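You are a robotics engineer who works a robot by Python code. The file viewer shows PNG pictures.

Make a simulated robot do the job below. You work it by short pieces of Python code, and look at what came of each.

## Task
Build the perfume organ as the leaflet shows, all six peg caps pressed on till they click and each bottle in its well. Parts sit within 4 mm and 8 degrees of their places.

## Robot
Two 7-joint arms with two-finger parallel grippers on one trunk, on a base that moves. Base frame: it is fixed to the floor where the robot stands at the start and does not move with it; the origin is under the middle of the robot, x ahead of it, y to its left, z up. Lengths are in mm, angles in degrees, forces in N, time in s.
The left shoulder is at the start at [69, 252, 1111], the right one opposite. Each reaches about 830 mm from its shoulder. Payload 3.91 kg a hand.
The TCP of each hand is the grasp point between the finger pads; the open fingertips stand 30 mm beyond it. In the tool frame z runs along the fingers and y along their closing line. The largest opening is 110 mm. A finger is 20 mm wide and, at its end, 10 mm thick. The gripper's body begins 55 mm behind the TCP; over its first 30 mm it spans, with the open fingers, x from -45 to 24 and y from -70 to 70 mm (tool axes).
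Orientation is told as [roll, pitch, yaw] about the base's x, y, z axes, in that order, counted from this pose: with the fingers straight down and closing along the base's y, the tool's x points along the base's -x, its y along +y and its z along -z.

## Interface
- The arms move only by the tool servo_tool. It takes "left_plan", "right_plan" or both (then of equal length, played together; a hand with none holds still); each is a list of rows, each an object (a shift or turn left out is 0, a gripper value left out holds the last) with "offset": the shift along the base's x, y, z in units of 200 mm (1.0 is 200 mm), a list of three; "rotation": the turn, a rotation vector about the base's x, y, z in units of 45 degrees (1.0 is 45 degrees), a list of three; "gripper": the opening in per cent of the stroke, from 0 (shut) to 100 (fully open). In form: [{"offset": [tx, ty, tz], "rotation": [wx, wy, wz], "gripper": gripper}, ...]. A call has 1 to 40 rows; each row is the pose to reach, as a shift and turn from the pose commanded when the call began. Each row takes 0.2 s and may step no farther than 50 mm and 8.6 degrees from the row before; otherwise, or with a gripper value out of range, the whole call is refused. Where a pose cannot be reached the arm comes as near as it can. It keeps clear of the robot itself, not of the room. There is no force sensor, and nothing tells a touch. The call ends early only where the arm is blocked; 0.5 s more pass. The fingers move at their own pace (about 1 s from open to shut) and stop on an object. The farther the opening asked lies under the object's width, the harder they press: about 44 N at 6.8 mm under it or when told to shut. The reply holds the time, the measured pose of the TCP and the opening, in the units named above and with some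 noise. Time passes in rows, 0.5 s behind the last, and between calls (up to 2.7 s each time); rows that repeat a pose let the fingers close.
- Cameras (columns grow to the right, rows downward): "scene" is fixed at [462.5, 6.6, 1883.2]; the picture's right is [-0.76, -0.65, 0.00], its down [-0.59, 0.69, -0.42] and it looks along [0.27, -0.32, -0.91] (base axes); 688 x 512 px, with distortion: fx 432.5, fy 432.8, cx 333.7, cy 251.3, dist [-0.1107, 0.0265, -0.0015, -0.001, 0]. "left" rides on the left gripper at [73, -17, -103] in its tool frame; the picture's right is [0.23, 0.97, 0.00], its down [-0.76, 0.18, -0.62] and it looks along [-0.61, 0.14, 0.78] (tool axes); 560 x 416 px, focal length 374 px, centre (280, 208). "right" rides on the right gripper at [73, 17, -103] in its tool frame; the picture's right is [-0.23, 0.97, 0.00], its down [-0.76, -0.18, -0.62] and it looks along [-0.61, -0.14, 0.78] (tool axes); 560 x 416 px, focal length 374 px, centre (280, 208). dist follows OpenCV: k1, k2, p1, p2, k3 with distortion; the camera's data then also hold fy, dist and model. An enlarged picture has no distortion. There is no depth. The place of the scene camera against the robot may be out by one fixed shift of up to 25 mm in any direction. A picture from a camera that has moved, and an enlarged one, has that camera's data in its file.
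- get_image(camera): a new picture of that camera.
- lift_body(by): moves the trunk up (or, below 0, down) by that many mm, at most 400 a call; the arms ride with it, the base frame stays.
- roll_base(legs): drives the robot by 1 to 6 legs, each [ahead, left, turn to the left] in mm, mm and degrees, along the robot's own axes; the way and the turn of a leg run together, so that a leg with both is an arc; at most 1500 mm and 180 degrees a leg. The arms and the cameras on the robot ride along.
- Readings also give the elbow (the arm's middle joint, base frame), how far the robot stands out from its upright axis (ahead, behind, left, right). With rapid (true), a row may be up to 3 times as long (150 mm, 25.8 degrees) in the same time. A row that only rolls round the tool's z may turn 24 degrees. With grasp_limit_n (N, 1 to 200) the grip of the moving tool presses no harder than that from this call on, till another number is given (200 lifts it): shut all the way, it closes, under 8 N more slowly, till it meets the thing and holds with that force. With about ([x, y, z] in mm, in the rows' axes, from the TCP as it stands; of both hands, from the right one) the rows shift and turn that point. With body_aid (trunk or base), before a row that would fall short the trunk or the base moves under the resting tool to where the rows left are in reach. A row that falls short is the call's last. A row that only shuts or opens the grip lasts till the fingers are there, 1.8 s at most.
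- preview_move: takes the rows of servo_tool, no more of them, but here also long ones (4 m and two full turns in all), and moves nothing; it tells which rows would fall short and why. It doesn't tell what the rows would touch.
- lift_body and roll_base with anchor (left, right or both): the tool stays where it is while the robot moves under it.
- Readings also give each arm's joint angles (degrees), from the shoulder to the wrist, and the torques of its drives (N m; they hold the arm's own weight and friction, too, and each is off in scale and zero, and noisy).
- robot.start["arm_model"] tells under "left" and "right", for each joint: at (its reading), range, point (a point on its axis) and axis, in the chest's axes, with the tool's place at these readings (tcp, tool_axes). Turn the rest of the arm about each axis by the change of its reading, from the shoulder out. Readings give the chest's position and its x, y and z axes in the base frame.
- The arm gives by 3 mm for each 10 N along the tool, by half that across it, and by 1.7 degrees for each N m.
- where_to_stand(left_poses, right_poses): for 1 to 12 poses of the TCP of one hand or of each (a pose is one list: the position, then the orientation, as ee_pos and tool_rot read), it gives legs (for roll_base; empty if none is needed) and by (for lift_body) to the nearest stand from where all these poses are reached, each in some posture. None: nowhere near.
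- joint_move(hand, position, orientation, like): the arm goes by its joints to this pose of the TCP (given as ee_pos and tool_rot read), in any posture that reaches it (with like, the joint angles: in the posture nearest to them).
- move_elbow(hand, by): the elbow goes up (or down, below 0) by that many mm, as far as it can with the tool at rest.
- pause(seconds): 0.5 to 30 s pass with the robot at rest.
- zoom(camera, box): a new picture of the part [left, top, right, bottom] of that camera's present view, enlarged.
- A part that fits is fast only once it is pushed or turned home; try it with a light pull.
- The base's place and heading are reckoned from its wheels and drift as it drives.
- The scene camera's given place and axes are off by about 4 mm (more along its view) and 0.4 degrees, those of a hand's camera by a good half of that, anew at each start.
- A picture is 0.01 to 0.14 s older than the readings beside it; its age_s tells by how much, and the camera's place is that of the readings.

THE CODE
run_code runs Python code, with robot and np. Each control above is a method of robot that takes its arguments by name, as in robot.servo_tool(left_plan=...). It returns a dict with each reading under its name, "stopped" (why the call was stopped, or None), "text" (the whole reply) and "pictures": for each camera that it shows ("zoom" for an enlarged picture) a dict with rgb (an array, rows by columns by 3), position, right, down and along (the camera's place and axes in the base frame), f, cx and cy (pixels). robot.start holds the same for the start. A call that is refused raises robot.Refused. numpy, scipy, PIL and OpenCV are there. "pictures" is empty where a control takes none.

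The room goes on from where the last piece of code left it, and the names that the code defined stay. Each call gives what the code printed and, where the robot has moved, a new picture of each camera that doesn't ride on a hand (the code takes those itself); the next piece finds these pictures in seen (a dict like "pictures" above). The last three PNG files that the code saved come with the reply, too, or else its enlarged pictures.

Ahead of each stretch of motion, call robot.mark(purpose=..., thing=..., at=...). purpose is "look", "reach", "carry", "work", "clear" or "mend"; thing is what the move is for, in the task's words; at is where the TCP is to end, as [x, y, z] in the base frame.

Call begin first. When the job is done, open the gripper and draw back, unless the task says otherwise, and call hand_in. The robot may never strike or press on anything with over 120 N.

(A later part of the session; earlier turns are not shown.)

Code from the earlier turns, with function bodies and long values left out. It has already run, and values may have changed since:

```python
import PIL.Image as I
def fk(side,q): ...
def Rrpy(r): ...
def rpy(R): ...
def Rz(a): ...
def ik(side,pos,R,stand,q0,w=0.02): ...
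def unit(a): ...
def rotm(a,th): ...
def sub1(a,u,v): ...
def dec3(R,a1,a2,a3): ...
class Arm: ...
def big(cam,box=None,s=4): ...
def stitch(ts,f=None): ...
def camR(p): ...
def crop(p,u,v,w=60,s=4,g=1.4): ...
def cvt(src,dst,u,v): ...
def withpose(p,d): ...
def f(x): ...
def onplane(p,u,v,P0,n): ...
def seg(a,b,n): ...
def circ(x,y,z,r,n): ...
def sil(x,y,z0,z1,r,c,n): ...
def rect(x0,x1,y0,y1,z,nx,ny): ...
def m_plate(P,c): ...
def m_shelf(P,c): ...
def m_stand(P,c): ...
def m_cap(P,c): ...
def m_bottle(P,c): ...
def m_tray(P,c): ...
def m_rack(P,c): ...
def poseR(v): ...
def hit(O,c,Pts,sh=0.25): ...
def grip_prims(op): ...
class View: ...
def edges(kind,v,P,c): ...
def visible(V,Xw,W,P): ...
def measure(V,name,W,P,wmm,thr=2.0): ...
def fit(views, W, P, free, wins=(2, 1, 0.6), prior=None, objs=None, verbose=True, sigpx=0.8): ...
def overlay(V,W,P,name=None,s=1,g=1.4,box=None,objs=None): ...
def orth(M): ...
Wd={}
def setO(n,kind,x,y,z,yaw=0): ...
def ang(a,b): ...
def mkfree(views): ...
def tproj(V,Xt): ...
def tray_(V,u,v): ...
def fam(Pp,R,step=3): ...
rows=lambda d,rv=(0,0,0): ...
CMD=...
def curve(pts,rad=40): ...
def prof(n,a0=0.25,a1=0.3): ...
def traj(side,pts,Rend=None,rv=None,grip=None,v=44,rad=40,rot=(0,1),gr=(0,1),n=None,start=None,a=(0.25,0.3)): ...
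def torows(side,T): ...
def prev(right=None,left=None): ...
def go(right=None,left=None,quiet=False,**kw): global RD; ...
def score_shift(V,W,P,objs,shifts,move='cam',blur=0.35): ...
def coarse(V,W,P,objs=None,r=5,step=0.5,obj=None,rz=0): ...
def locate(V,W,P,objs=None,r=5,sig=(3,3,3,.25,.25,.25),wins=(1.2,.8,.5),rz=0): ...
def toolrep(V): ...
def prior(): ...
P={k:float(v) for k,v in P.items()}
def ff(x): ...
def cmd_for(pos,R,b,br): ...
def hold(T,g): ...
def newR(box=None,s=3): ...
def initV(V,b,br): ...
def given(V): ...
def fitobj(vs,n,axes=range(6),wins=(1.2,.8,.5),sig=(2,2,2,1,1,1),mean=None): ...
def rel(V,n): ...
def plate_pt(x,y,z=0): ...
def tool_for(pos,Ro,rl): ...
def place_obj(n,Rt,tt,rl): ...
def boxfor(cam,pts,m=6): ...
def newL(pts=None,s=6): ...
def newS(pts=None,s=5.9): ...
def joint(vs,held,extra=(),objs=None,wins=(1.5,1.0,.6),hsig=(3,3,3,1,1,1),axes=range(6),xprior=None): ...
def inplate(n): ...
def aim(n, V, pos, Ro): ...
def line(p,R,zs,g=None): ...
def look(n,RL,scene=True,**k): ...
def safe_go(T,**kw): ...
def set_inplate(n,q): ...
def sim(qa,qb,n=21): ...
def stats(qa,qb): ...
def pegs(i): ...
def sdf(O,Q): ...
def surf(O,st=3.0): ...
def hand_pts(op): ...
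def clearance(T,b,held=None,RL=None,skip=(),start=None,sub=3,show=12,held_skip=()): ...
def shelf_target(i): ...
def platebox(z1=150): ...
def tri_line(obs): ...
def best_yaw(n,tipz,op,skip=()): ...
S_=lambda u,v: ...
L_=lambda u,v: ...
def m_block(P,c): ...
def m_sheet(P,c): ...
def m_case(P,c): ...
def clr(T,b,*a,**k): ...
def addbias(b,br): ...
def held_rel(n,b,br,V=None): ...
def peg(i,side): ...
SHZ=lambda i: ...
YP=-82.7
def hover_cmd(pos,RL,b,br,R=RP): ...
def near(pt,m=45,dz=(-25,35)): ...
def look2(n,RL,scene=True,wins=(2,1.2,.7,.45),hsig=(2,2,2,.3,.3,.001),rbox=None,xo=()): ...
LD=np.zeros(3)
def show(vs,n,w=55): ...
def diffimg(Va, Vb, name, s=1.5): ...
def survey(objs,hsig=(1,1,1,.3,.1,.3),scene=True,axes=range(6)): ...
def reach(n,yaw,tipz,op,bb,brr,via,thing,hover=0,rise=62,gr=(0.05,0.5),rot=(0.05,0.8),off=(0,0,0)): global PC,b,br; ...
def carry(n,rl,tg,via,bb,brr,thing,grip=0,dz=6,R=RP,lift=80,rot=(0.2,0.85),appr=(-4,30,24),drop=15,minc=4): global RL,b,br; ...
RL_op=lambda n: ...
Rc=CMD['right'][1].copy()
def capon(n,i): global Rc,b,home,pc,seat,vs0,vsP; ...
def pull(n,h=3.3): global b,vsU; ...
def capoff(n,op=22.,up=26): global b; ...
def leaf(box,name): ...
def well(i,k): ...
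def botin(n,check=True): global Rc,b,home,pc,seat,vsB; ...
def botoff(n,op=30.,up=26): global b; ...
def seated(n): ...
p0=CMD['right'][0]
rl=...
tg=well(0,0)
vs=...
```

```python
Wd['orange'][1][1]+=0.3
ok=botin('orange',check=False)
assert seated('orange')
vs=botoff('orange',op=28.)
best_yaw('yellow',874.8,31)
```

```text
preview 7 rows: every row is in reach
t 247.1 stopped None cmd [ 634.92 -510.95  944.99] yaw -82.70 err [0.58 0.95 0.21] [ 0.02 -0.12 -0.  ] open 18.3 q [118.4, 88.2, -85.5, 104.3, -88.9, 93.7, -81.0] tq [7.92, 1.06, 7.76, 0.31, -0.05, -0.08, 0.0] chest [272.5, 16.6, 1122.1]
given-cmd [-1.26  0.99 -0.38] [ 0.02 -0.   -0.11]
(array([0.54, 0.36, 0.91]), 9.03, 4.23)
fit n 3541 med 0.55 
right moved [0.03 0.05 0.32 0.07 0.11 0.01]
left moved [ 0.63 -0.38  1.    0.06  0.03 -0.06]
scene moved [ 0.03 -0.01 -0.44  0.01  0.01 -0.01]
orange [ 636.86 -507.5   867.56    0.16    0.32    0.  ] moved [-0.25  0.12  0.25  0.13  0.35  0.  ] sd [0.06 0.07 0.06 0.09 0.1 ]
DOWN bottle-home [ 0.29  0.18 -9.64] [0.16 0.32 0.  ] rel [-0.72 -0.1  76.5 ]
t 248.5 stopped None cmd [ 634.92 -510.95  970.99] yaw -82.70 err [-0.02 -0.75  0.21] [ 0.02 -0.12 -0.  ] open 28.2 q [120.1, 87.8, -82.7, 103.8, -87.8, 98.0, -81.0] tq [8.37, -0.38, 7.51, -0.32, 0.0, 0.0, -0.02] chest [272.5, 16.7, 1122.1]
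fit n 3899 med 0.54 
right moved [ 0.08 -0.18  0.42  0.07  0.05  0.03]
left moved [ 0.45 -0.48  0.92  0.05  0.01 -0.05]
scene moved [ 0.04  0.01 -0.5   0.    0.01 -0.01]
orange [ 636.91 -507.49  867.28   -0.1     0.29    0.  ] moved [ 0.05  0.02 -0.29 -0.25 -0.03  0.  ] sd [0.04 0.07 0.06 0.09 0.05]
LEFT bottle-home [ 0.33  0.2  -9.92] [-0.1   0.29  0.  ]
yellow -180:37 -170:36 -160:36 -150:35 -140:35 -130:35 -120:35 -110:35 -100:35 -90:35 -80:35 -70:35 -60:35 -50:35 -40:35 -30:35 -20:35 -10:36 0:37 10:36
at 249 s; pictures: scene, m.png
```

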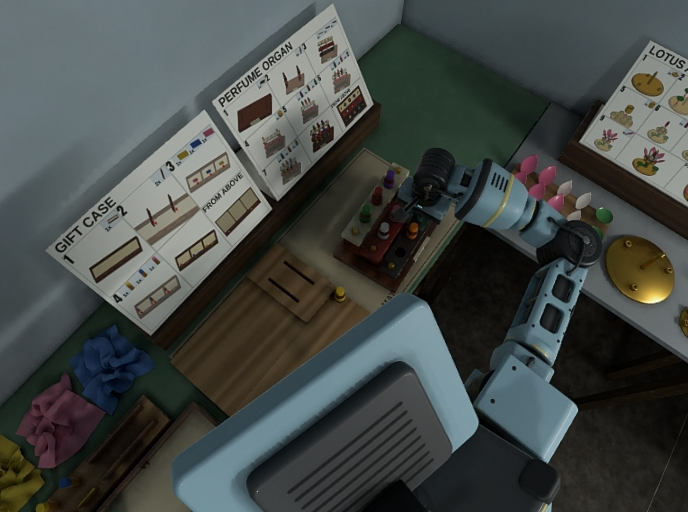

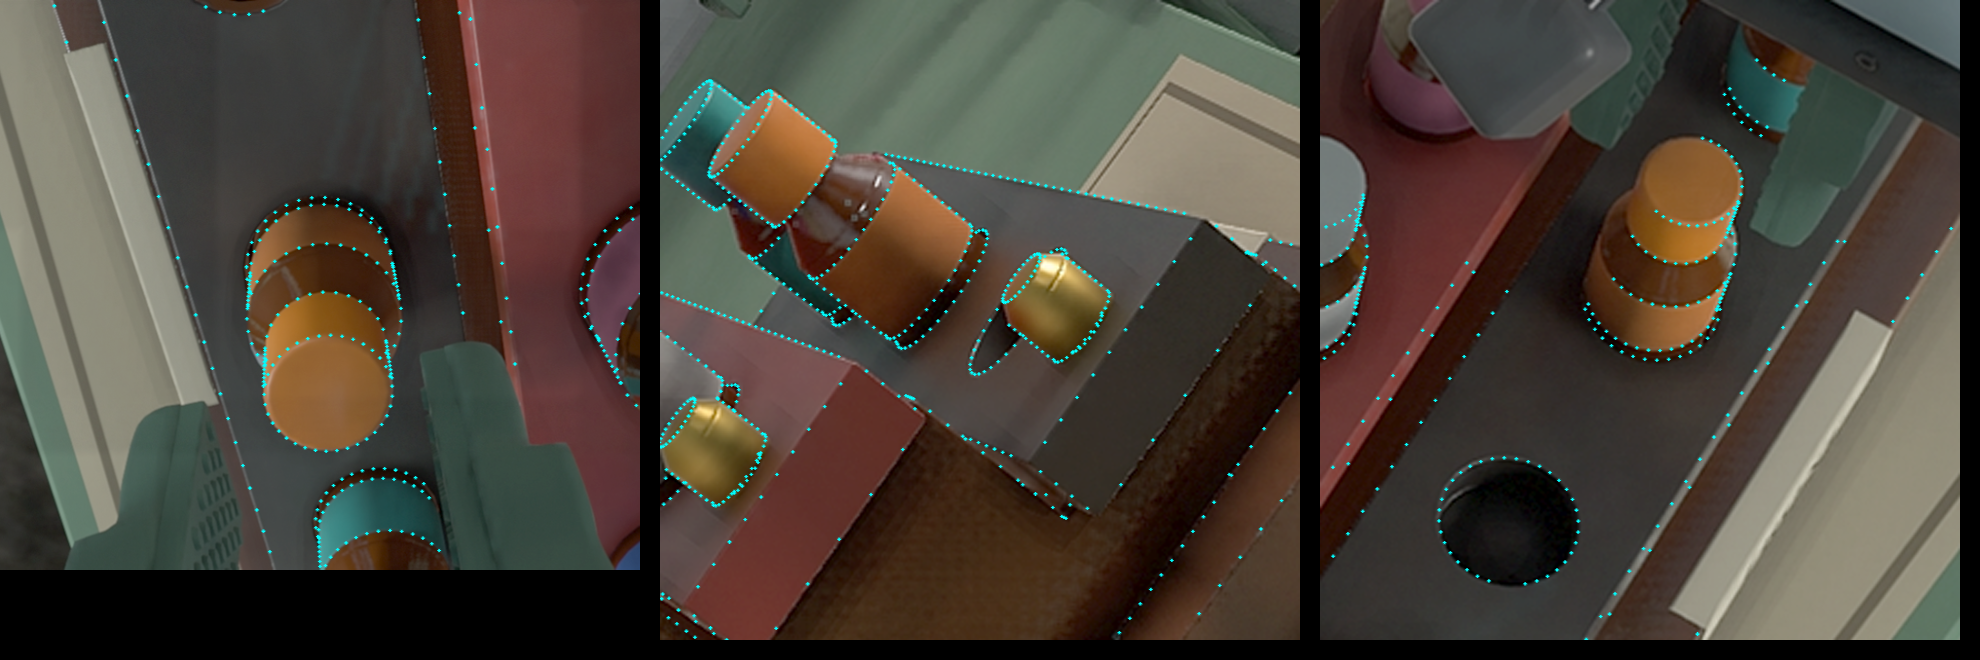

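```python
p0=CMD['right'][0]
V,rl=reach('yellow',YP,874.8,31,[1.3,3.8,-0.3],[-0.2,0.15,0],[p0+[-10,35,10],[622,-380,985]],'yellow bottle',rise=58,gr=(0.5,0.75))
```

```text
clearance {'hand-yellow': (5.8, 8.0), 'hand-orange': (15.5, 0.3), 'hand-pink': (18.8, 0.3)}
preview 9 rows: every row is in reach
t 250.8 stopped None cmd [ 675.85 -276.42  905.1 ] yaw -82.70 err [ 0.75 -0.08 -0.4 ] [-0.19  0.05 -0.1 ] open 31.1 q [120.1, 61.2, -93.5, 116.9, -90.9, 87.4, -41.4] tq [13.0, 0.76, 7.31, 0.4, -0.12, -0.13, -0.01] chest [273.4, 14.3, 1118.3]
given-cmd [-0.59 -0.47  0.2 ] [-0.21 -0.02 -0.03]
fit n 195 med 0.7 {'0:plate': 6, '0:tray': 15, '0:rack': 21, '0:yellow': 153}
coarse (array([ 0.4 , -0.95,  0.42]), 8.98, 2.88) d [-0.22 -0.87  0.2  -0.1  -0.12  0.01] sd [0.14 0.15 0.12 0.05 0.04 0.04]
tool in map [ 677.17 -273.68  905.13] [  0.11  -0.12 -82.69] bias [1.31 2.74 0.03] [-0.3   0.03  0.01]
rel [ 1.21 -0.03 76.53]
at 251 s; pictures: scene, r.png
```

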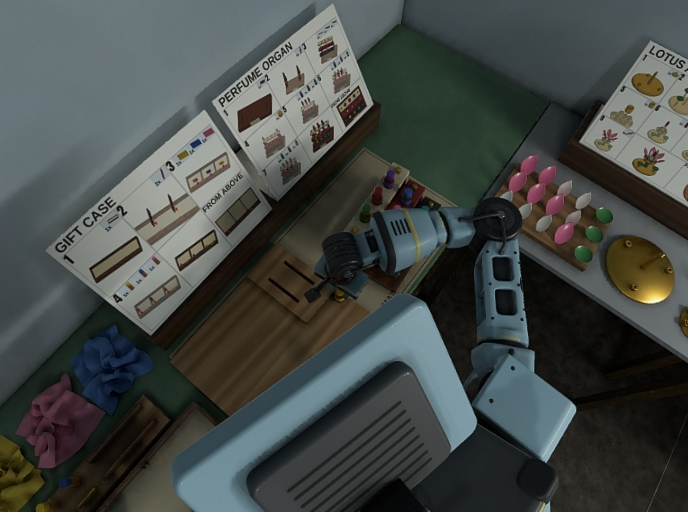

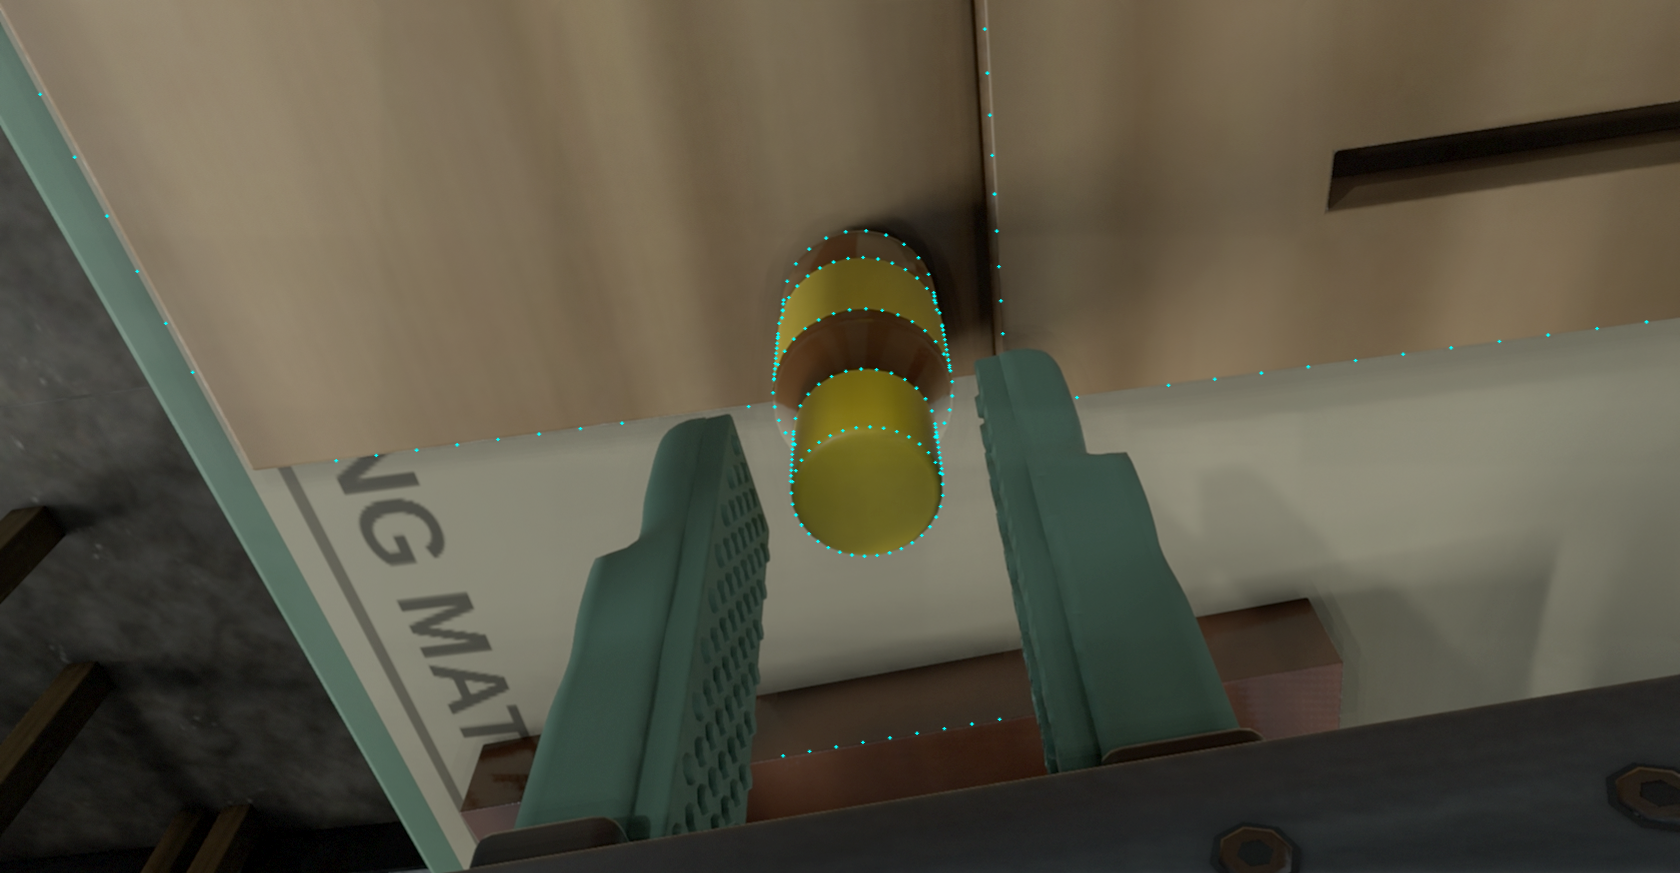

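```python
tg=well(0,1); print(tg)
vs=carry('yellow',rl,tg,[[618,-365,1005]],[1.2,4.3,-1.3],[-0.2,0.05,0.0],'yellow bottle',grip=15,dz=6,lift=85,appr=(-5,16,36),drop=16)
show(vs,'yellow',w=75)
```

```text
[ 629.12 -450.44  877.2 ]
clearance {'held-tray': (4.0, 0.3), 'held-shK': (6.0, 9.0), 'held-rack': (9.9, 0.3), 'held-shR': (16.6, 9.0), 'held-c6': (19.2, 7.7), 'hand-shR': (19.8, 9.0), 'hand-white': (21.1, 9.0)}
preview 9 rows: every row is in reach
t 251.5 stopped None cmd [ 675.85 -276.42  905.1 ] yaw -82.70 err [ 0.75 -0.18 -0.5 ] [-0.19  0.05 -0.1 ] open 18.2 q [120.1, 61.2, -93.5, 116.9, -90.9, 87.4, -41.4] tq [13.11, 0.08, 7.25, -0.09, -0.01, 0.0, 0.0] chest [273.4, 14.2, 1118.3]
t 253.7 stopped None cmd [ 627.92 -455.95  960.73] yaw -82.70 err [ 1.28 -0.65 -0.83] [ 0.11 -0.01 -0.  ] open 18.2 q [122.1, 86.4, -86.9, 112.9, -87.2, 95.7, -70.5] tq [8.46, -0.83, 7.51, 0.13, -0.1, -0.06, 0.03] chest [272.5, 15.3, 1122.1]
given-cmd [ 0.57  0.7  -0.43] [ 0.09 -0.16  0.08]
(array([ 1.45, -0.57, -0.91]), 8.87, 4.06)
fit n 3155 med 0.56 
right moved [ 0.08  0.12  0.68  0.09  0.08 -0.1 ]
left moved [ 0.4  -0.54  1.37  0.1   0.   -0.05]
scene moved [ 0.   -0.   -0.36  0.01  0.01 -0.01]
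yellow [ 630.08 -450.32  883.2     0.25    0.17    0.  ] moved [-0.49  0.68  0.91  0.25  0.17  0.  ] sd [0.04 0.06 0.06 0.08 0.08]
tool in map [ 630.37 -451.94  959.09] [ -0.07   0.09 -82.8 ] bias [ 2.45  4.01 -1.64] [-0.11  0.13 -0.1 ]
rel [ 1.52  0.   75.89] obj-target [0.96 0.12 6.  ]
at 254 s; pictures: scene, m.png
```

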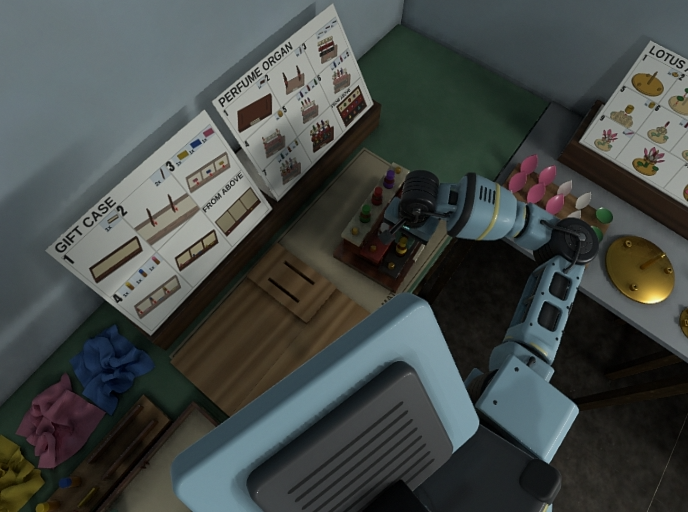

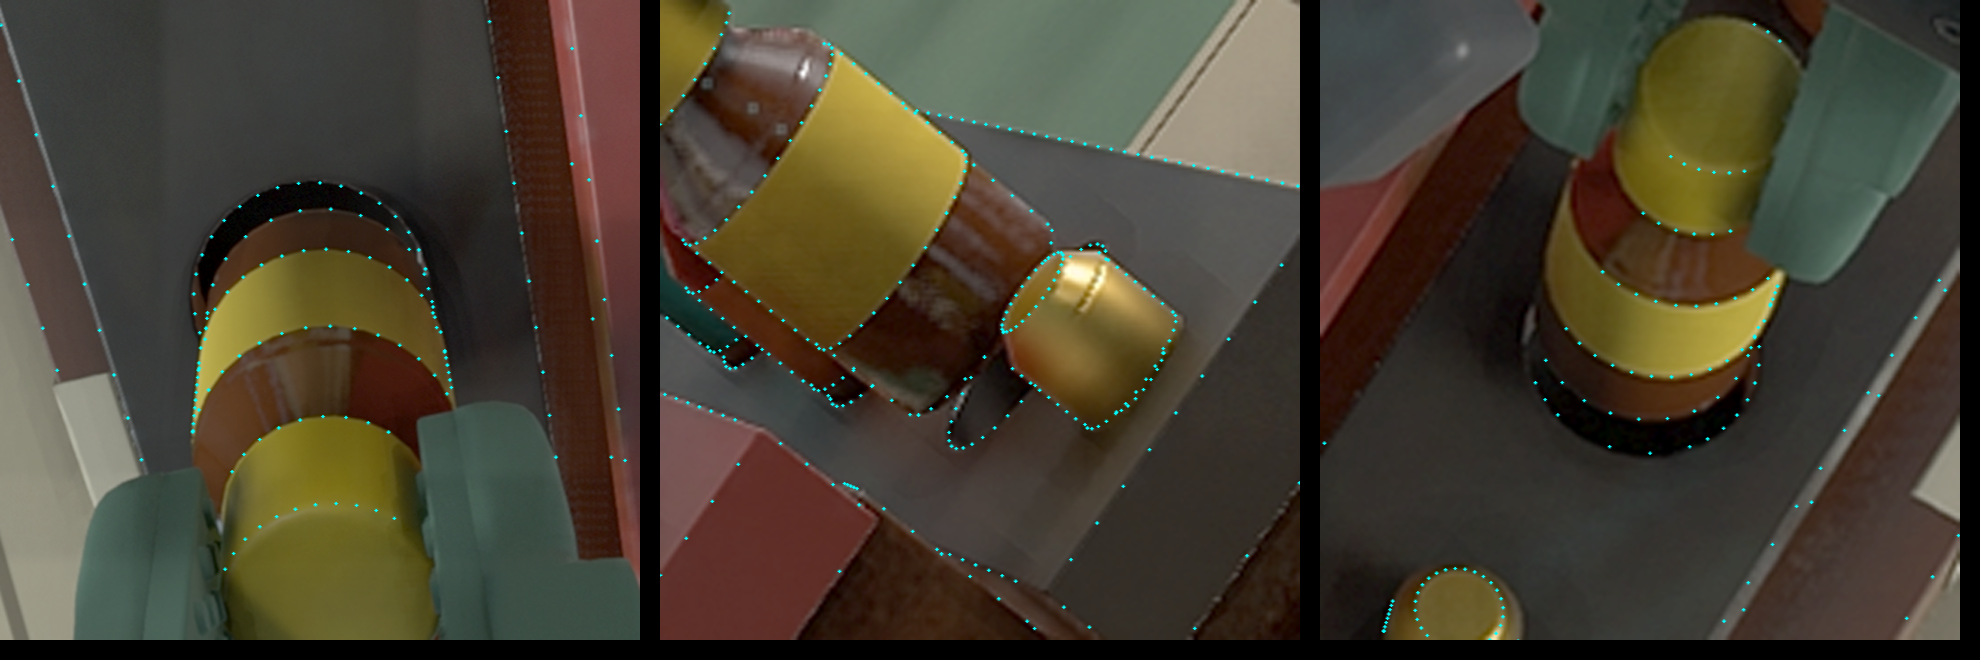

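```python
Wd['yellow'][1][0]-=0.3; Wd['yellow'][1][1]+=0.1
ok=botin('yellow',check=False)
print(seated('yellow'))
p=CMD['right'][0].copy()
T=traj('right',[p+[0,0,62],[640,-330,1060],[720,-120,1080]],Rend=Rc,grip=70,gr=(0.3,0.9),rad=[28,70],a=(0.25,0.3),start=(p,Rc,28.))
res=clr([(p,Rc,28.)]+T,toolrep(vsB[0])[0],show=30,start=(p,Rc,28.)); prev([(p,Rc,28.)]+T)
print([np.round(t[0]-p,1).tolist() for t in T[:5]])
```

```text
preview 7 rows: every row is in reach
t 255.4 stopped None cmd [ 627.26 -456.17  943.92] yaw -82.70 err [0.44 1.87 1.78] [ 0.02 -0.12 -0.  ] open 18.2 q [120.3, 86.8, -87.8, 113.3, -88.4, 93.2, -70.6] tq [7.63, 0.27, 7.2, 0.11, -0.05, -0.01, -0.01] chest [272.5, 15.4, 1122.1]
given-cmd [ 1.43 -0.23 -0.03] [ 0.01 -0.17  0.06]
(array([-0.  , -0.04,  1.12]), 8.97, 4.37)
fit n 3065 med 0.59 
right moved [-0.49  0.22  0.01 -0.03 -0.08 -0.02]
left moved [ 0.31 -0.8   1.49  0.09  0.01 -0.04]
scene moved [-0.01  0.02 -0.34  0.01  0.01 -0.01]
yellow [ 629.14 -450.58  867.44    0.13    0.12   -0.  ] moved [-0.27 -0.01 -0.07  0.05  0.04  0.  ] sd [0.06 0.07 0.07 0.1  0.1 ]
DOWN bottle-home [ 0.03 -0.14 -9.76] [ 0.13  0.12 -0.  ] rel [ 1.4  -0.03 76.01]
True
tool in map [ 629.34 -452.04  943.45] [  0.01   0.05 -82.81] bias [ 2.09  4.13 -0.47] [-0.15  0.05 -0.11]
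clearance {'hand-yellow': (4.3, 2.0), 'hand-shR': (5.0, 1.0), 'hand-white': (14.2, 1.0), 'hand-green': (29.2, 1.0)}
preview 14 rows: every row is in reach
[[0.0, 0.0, 9.8], [0.0, 0.0, 32.5], [1.2, 12.3, 64.6], [5.0, 49.4, 83.2], [9.6, 87.9, 98.8]]
at 255 s; pictures: scene, m.png
```

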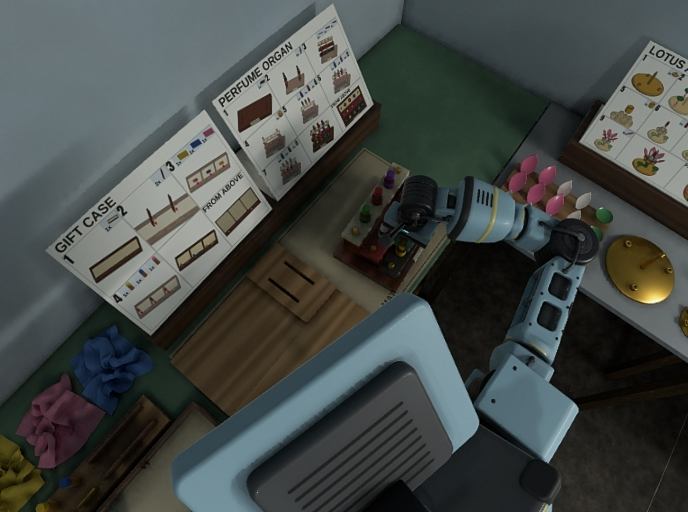

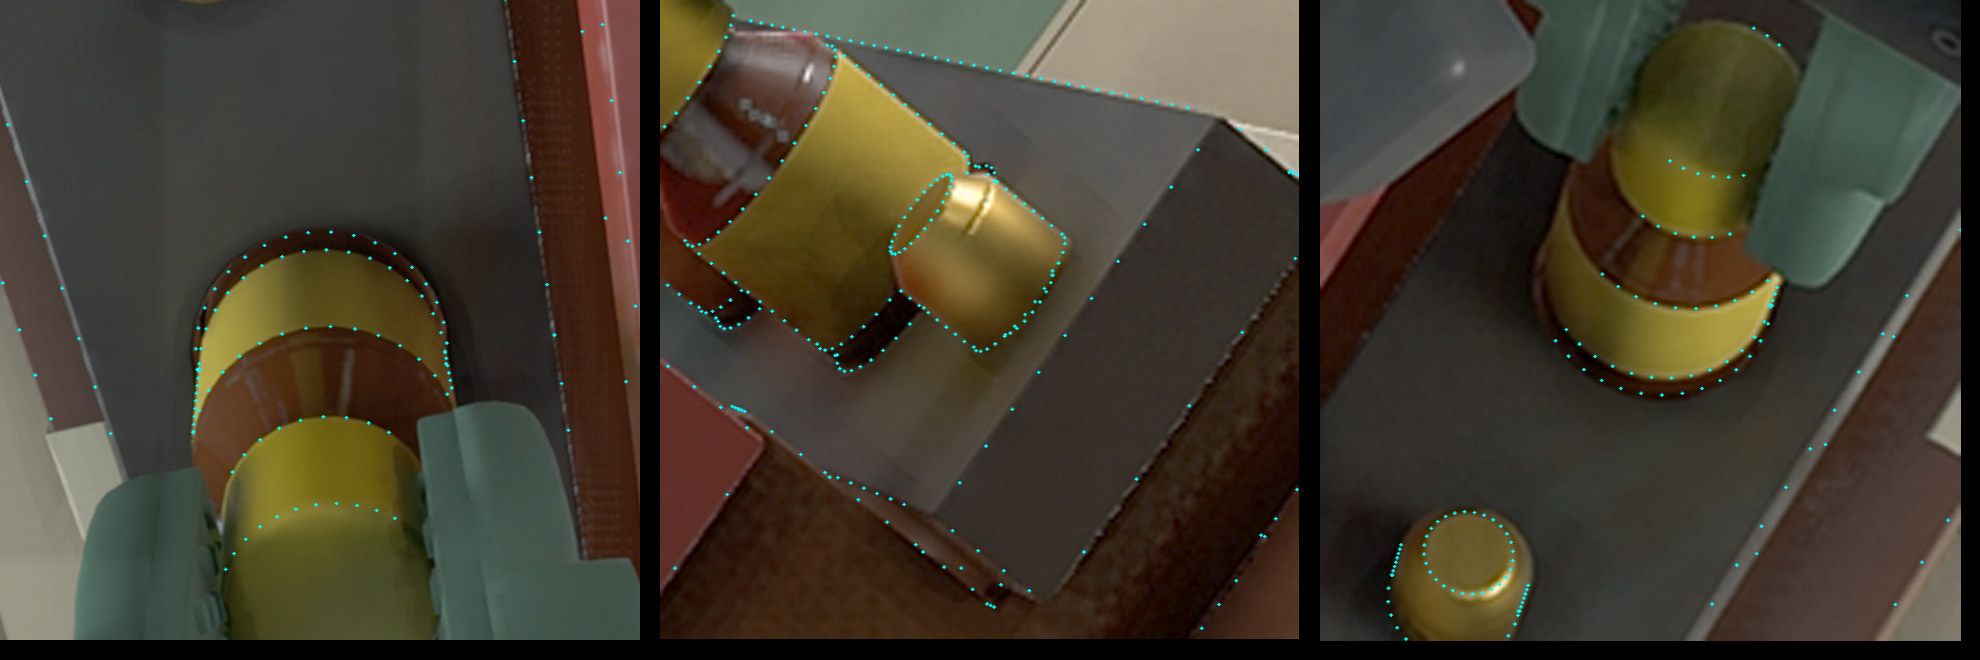

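```python
T=traj('right',[p+[0,0,62],[640,-330,1045],[745,-30,1040]],Rend=Rc,grip=80,gr=(0.3,0.9),rad=[28,70],a=(0.25,0.3),start=(p,Rc,28.))
T=[(p,Rc,28.)]+T
res=clr(T,np.array([2,4,-1.]),show=30,start=(p,Rc,28.))
robot.mark(purpose='clear',thing='yellow bottle',at=[745,-30,1040])
r=safe_go(T)
vL=newL(); vS=newS(); vL.d[:3]+=LD
names=['purple','red','green','blue','pink','white','teal','orange','yellow']
I.fromarray(vL.p['rgb']).resize((1376,int(1376*vL.p['rgb'].shape[0]/vL.p['rgb'].shape[1])),I.LANCZOS).save('l.png')
z=robot.zoom(camera='scene',box=[320,150,470,300])['pictures']['zoom']['rgb']
I.fromarray(np.clip(255*(z/255.)**0.7,0,255).astype(np.uint8)).resize((z.shape[1]*2,z.shape[0]*2),I.LANCZOS).save('s.png')
```

```text
clearance {'hand-yellow': (4.1, 0.3), 'hand-shR': (5.0, 1.0), 'hand-white': (14.1, 0.3), 'hand-green': (29.3, 1.0)}
preview 16 rows: every row is in reach
t 259.3 stopped None cmd [ 745.  -30. 1040.] yaw -82.70 err [ 1.4 -0.1  1. ] [-0.    0.08 -0.2 ] open 79.1 q [131.2, 16.8, -87.0, 84.6, -78.6, 97.5, -28.0] tq [18.34, 1.36, 7.54, -0.95, -0.12, -0.08, 0.03] chest [273.3, 14.8, 1122.2]
at 259 s; pictures: scene, l.png, s.png
```

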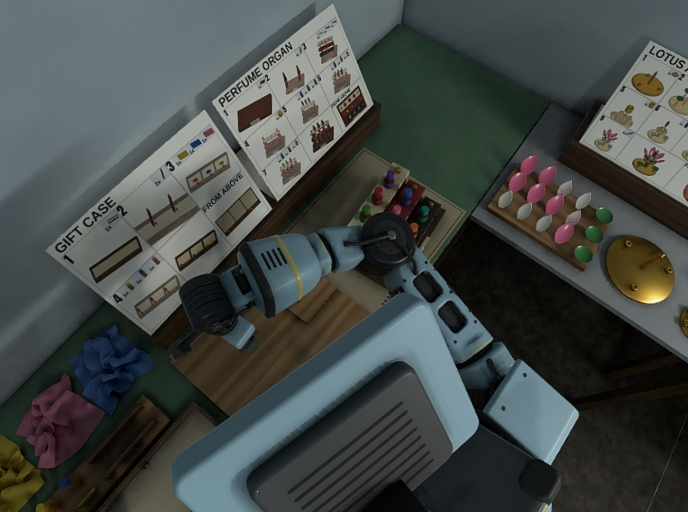

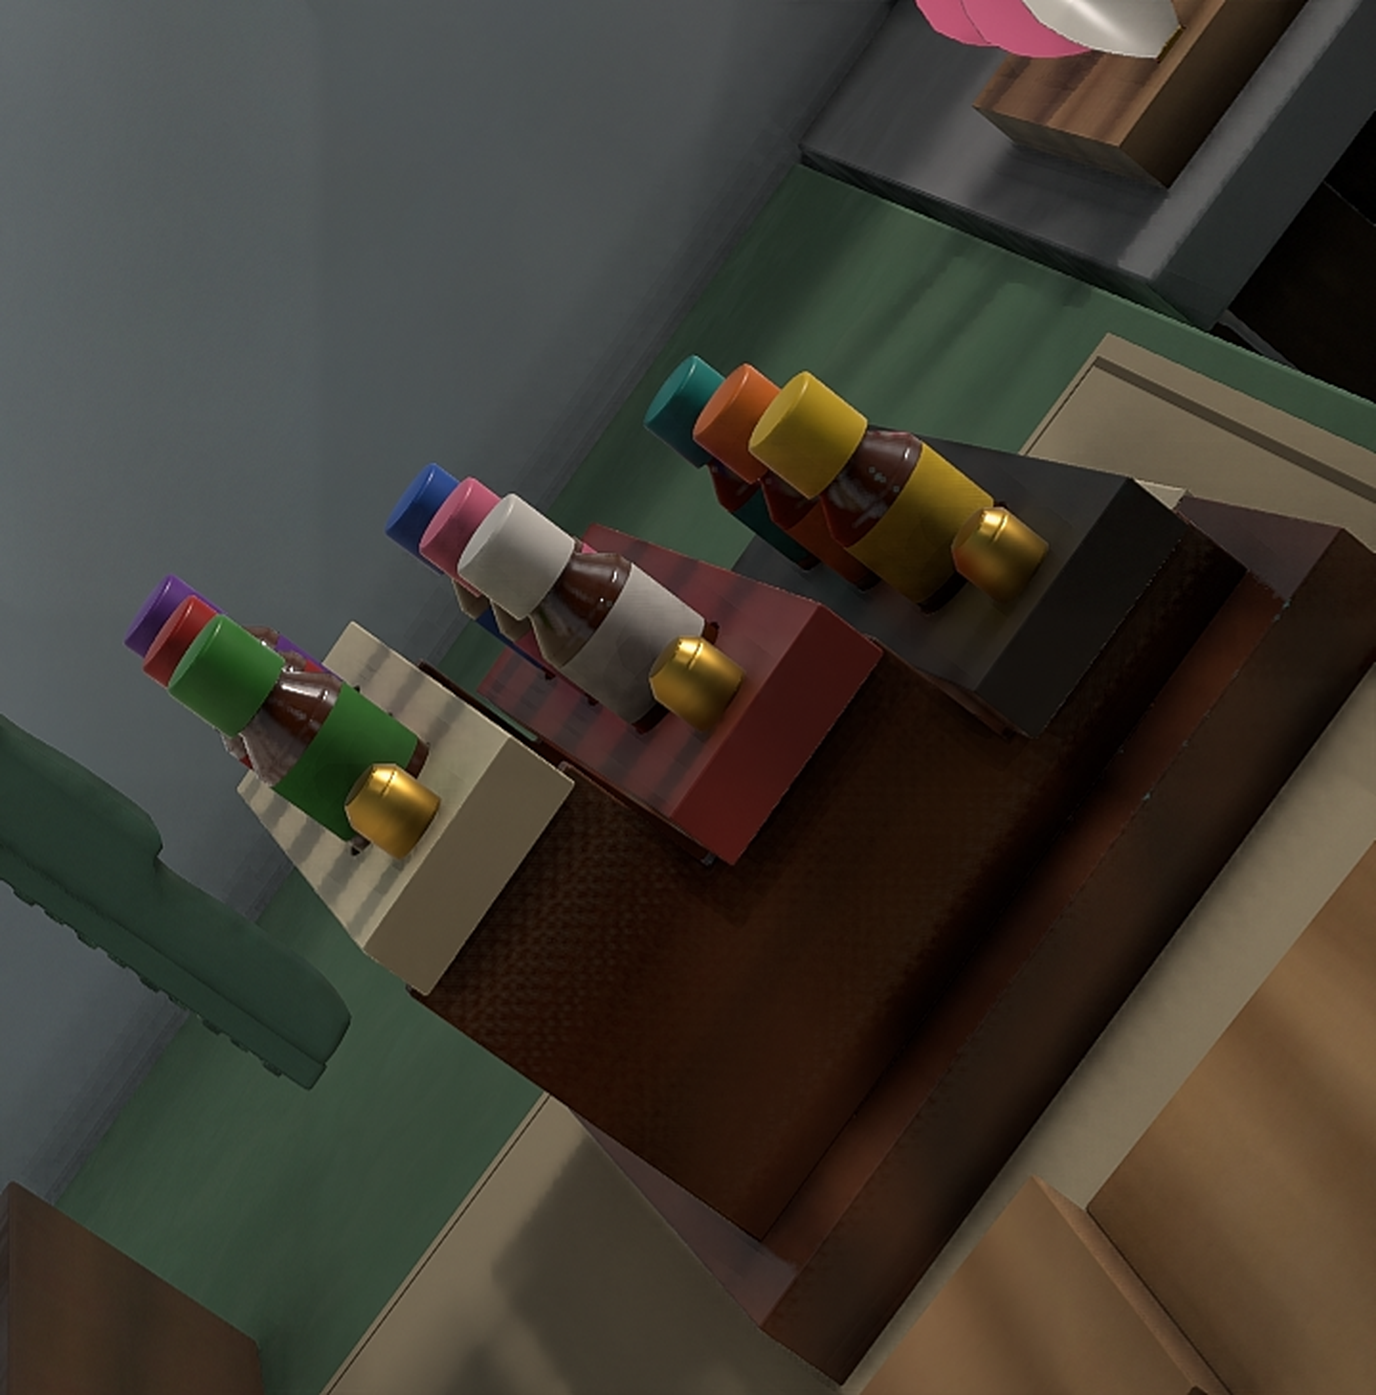

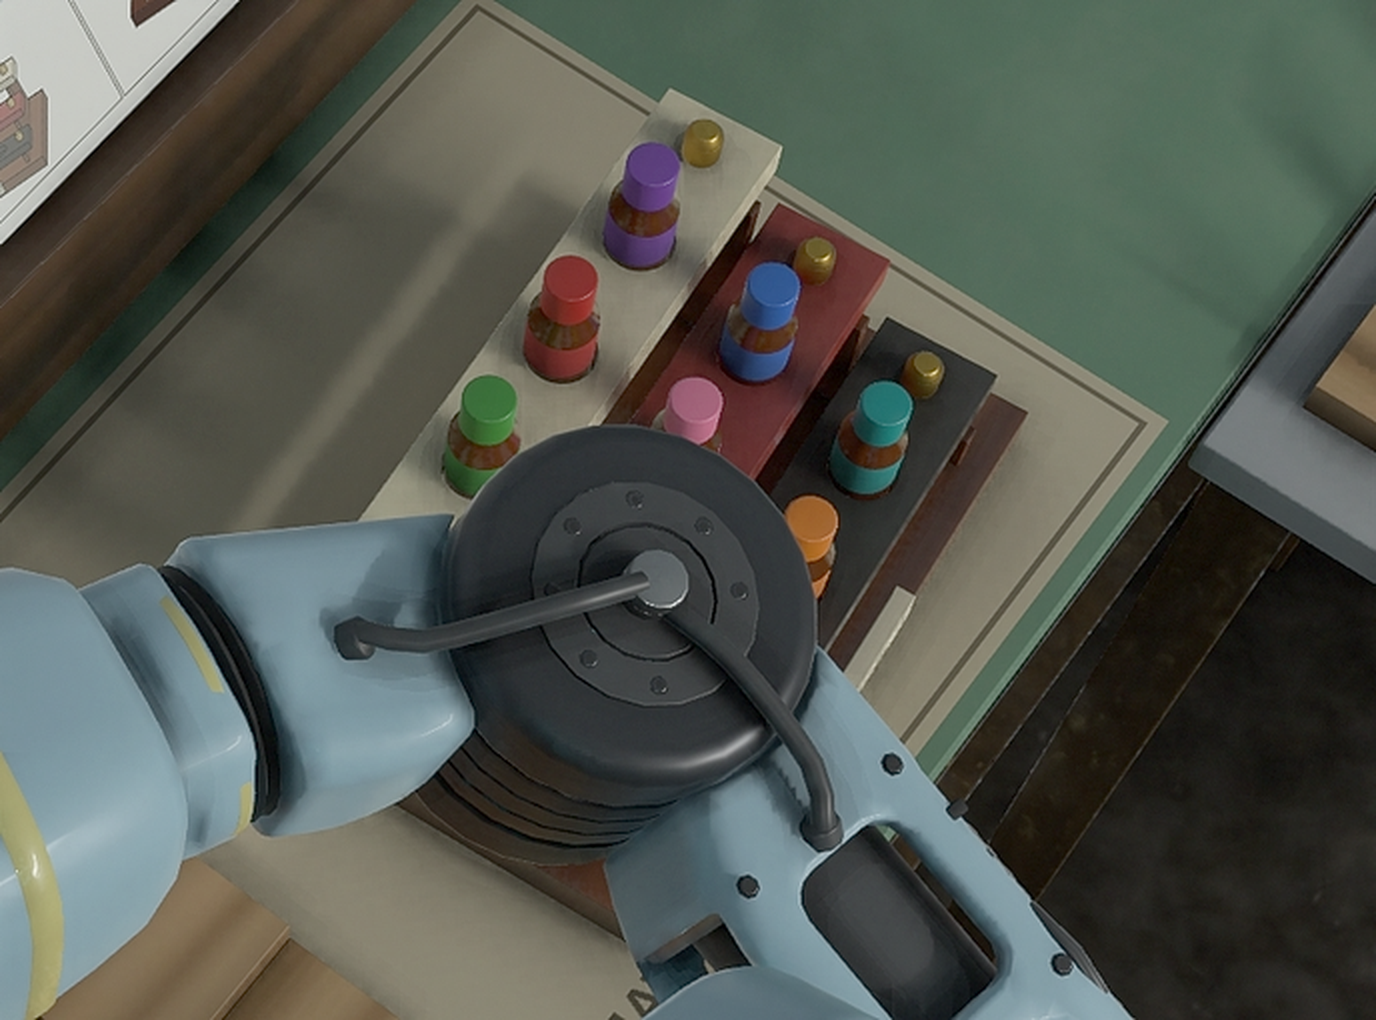

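```python
vs=[vL,vS]
vL.occ=[]; vS.occ=[]
keep={n:Wd[n][1].copy() for n in Wd}
joint(vs,['shK','shR','shC','stL'],wins=(1.5,.8,.5),hsig=(1,1,1,.3,.1,.3),axes=range(6))
joint(vs,names+['c1','c2','c3','c4','c5','c6'],wins=(1.2,.7,.45),hsig=(1,1,1,.3,.3,.3),axes=(0,1,2,3,4))
pl=Wd['plate'][1]
for n in ['stL','stR','shK','shR','shC','c1','c2','c3','c4','c5','c6']+names:
    v=Wd[n][1]; print(n,(Rz(pl[5]).T@(v[:3]-pl[:3])).round(1),(v[3:]-[0,0,pl[5] if n[0]=='s' else 0]).round(1))
overlay(vL,Wd,P,'l.png',s=1.5)
```

```text
fit n 3473 med 0.52 
left moved [-0.78 -1.25  1.96  0.12  0.02  0.02]
scene moved [ 0.07 -0.08 -0.37  0.01  0.02 -0.  ]
shK [ 636.66 -507.3   877.24    0.15   -0.01    7.29] moved [ 0.09  0.38  0.04  0.15 -0.01 -0.13] sd [0.04 0.13 0.09 0.04 0.09 0.03]
shR [ 691.   -500.53  912.12    0.1     0.05    7.7 ] moved [ 0.08  0.22 -0.03  0.1   0.05  0.05] sd [0.04 0.12 0.08 0.04 0.09 0.03]
shC [ 744.42 -492.65  947.08    0.03    0.04    7.45] moved [ 0.01 -0.07  0.03  0.03  0.04  0.19] sd [0.04 0.09 0.08 0.04 0.09 0.02]
stL [ 677.38 -398.96  841.68   -0.45   -0.18    7.45] moved [ 0.12 -1.77 -0.22  0.07 -0.07  0.05] sd [0.07 0.3  0.13 0.26 0.05 0.17]
fit n 3459 med 0.47 
left moved [-0.04 -0.07 -0.02 -0.    0.    0.  ]
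scene moved [-0.02 -0.12 -0.2  -0.    0.    0.01]
purple [ 752.35 -549.35  937.05   -0.05   -0.05    0.  ] moved [ 0.22  0.1  -0.07  0.26 -0.2   0.  ] sd [0.1  0.16 0.1  0.17 0.13]
red [ 745.16 -492.19  937.3    -0.16   -0.02   -0.  ] moved [-0.12  0.28 -0.    0.41  0.07  0.  ] sd [0.11 0.16 0.09 0.17 0.13]
green [ 736.37 -435.6   937.24   -0.42    0.     -0.  ] moved [ 0.22 -0.21 -0.06  0.02 -0.52  0.  ] sd [0.1  0.15 0.07 0.17 0.12]
blue [ 698.27 -558.02  902.24   -0.06   -0.03    0.  ] moved [ 0.07  0.12  0.11  0.12 -0.17  0.  ] sd [0.1  0.16 0.1  0.17 0.12]
pink [ 690.77 -500.86  902.39   -0.4    -0.06    0.  ] moved [ 0.11 -0.15  0.1  -0.04 -0.27  0.  ] sd [0.12 0.22 0.08 0.21 0.14]
white [ 683.31 -443.16  902.49   -0.37    0.03    0.  ] moved [-0.02  0.46  0.19 -0.11 -0.23  0.  ] sd [0.1  0.23 0.07 0.22 0.13]
teal [ 644.37 -564.9   867.32    0.      0.06   -0.  ] moved [ 0.31  0.14  0.11  0.07 -0.49  0.  ] sd [0.09 0.16 0.09 0.17 0.12]
orange [ 637.04 -507.54  867.43   -0.16    0.02    0.  ] moved [ 0.14 -0.06  0.15 -0.06 -0.27  0.  ] sd [0.11 0.24 0.09 0.23 0.13]
yellow [ 629.24 -449.39  867.79   -0.08    0.1    -0.  ] moved [ 0.09  1.19  0.34 -0.21 -0.03  0.  ] sd [0.1  0.25 0.07 0.23 0.13]
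c1 [ 730.96 -387.84  948.66   -0.15   -0.06    0.  ] moved [-0.11  0.98  0.23 -0.15 -0.06  0.  ] sd [0.11 0.33 0.1  0.29 0.27]
c2 [ 758.08 -596.54  948.1     0.06    0.09    0.  ] moved [ 0.14 -0.12  0.25  0.06  0.09  0.  ] sd [0.27 0.53 0.8  0.29 0.29]
c3 [ 677.1  -396.59  913.51    0.02   -0.11    0.  ] moved [ 0.06 -0.15 -0.09  0.02 -0.11  0.  ] sd [0.12 0.96 0.22 0.29 0.28]
c4 [ 703.82 -603.71  913.15    0.01    0.04    0.  ] moved [ 0.11 -0.19  0.21  0.01  0.04  0.  ] sd [0.22 0.53 0.82 0.29 0.28]
c5 [ 649.37 -610.75  878.43    0.02    0.04    0.  ] moved [-0.03 -0.09  0.14  0.02  0.04  0.  ] sd [0.17 0.53 0.83 0.29 0.28]
c6 [ 622.79 -405.1   878.41    0.02    0.01    0.  ] moved [-0.06 -1.18 -0.19  0.02  0.01  0.  ] sd [0.07 0.2  0.1  0.29 0.27]
stL [  0.2 102.4   0.1] [-0.5 -0.2  0.1]
stR [   0.3 -104.    -0.1] [-0.1  0.1  0.3]
shK [-53.9   0.1  35.6] [ 0.1 -0.  -0. ]
shR [ 0.8 -0.1 70.5] [0.1 0.  0.4]
shC [ 54.8   0.9 105.5] [0.  0.  0.1]
c1 [ 54.8 106.6 107.1] [-0.2 -0.1  0. ]
c2 [  55.1 -103.8  106.5] [0.1 0.1 0. ]
c3 [  0.3 104.8  71.9] [ 0.  -0.1  0. ]
c4 [   0.4 -104.1   71.5] [0. 0. 0.]
c5 [ -54.5 -104.1   36.8] [0. 0. 0.]
c6 [-54.7 103.3  36.8] [0. 0. 0.]
purple [ 55.5 -56.3  95.4] [-0. -0.  0.]
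red [55.6  1.3 95.7] [-0.2 -0.  -0. ]
green [54.1 58.5 95.6] [-0.4  0.  -0. ]
blue [  0.7 -58.   60.6] [-0.1 -0.   0. ]
pink [ 0.5 -0.4 60.8] [-0.4 -0.1  0. ]
white [ 0.5 57.8 60.9] [-0.4  0.   0. ]
teal [-53.6 -58.   25.7] [ 0.   0.1 -0. ]
orange [-53.6  -0.2  25.8] [-0.2  0.   0. ]
yellow [-53.9  58.5  26.2] [-0.1  0.1 -0. ]
at 259 s; pictures: l.png
```

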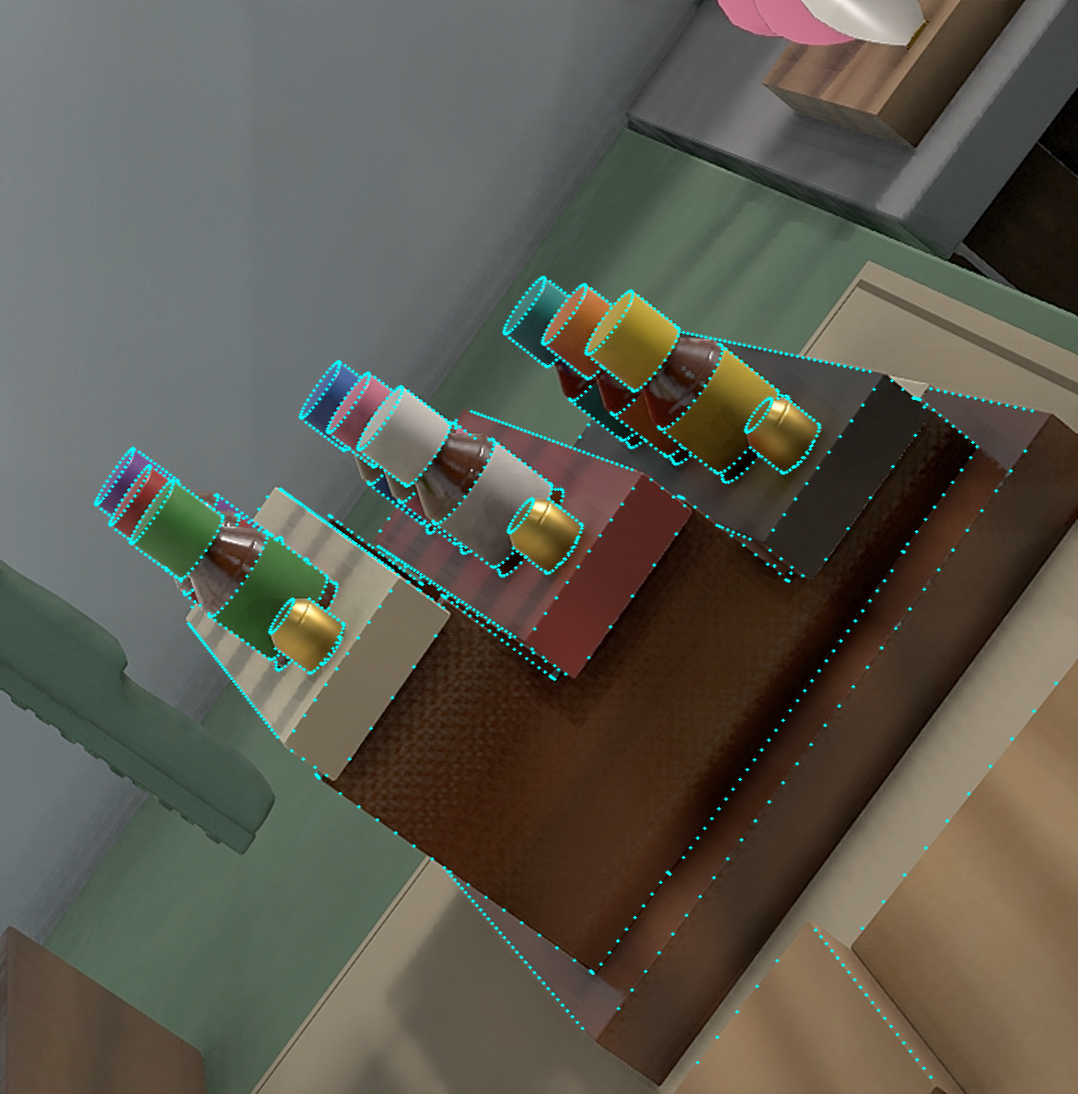

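Request:
hand_in()

```text
Handed in.
```

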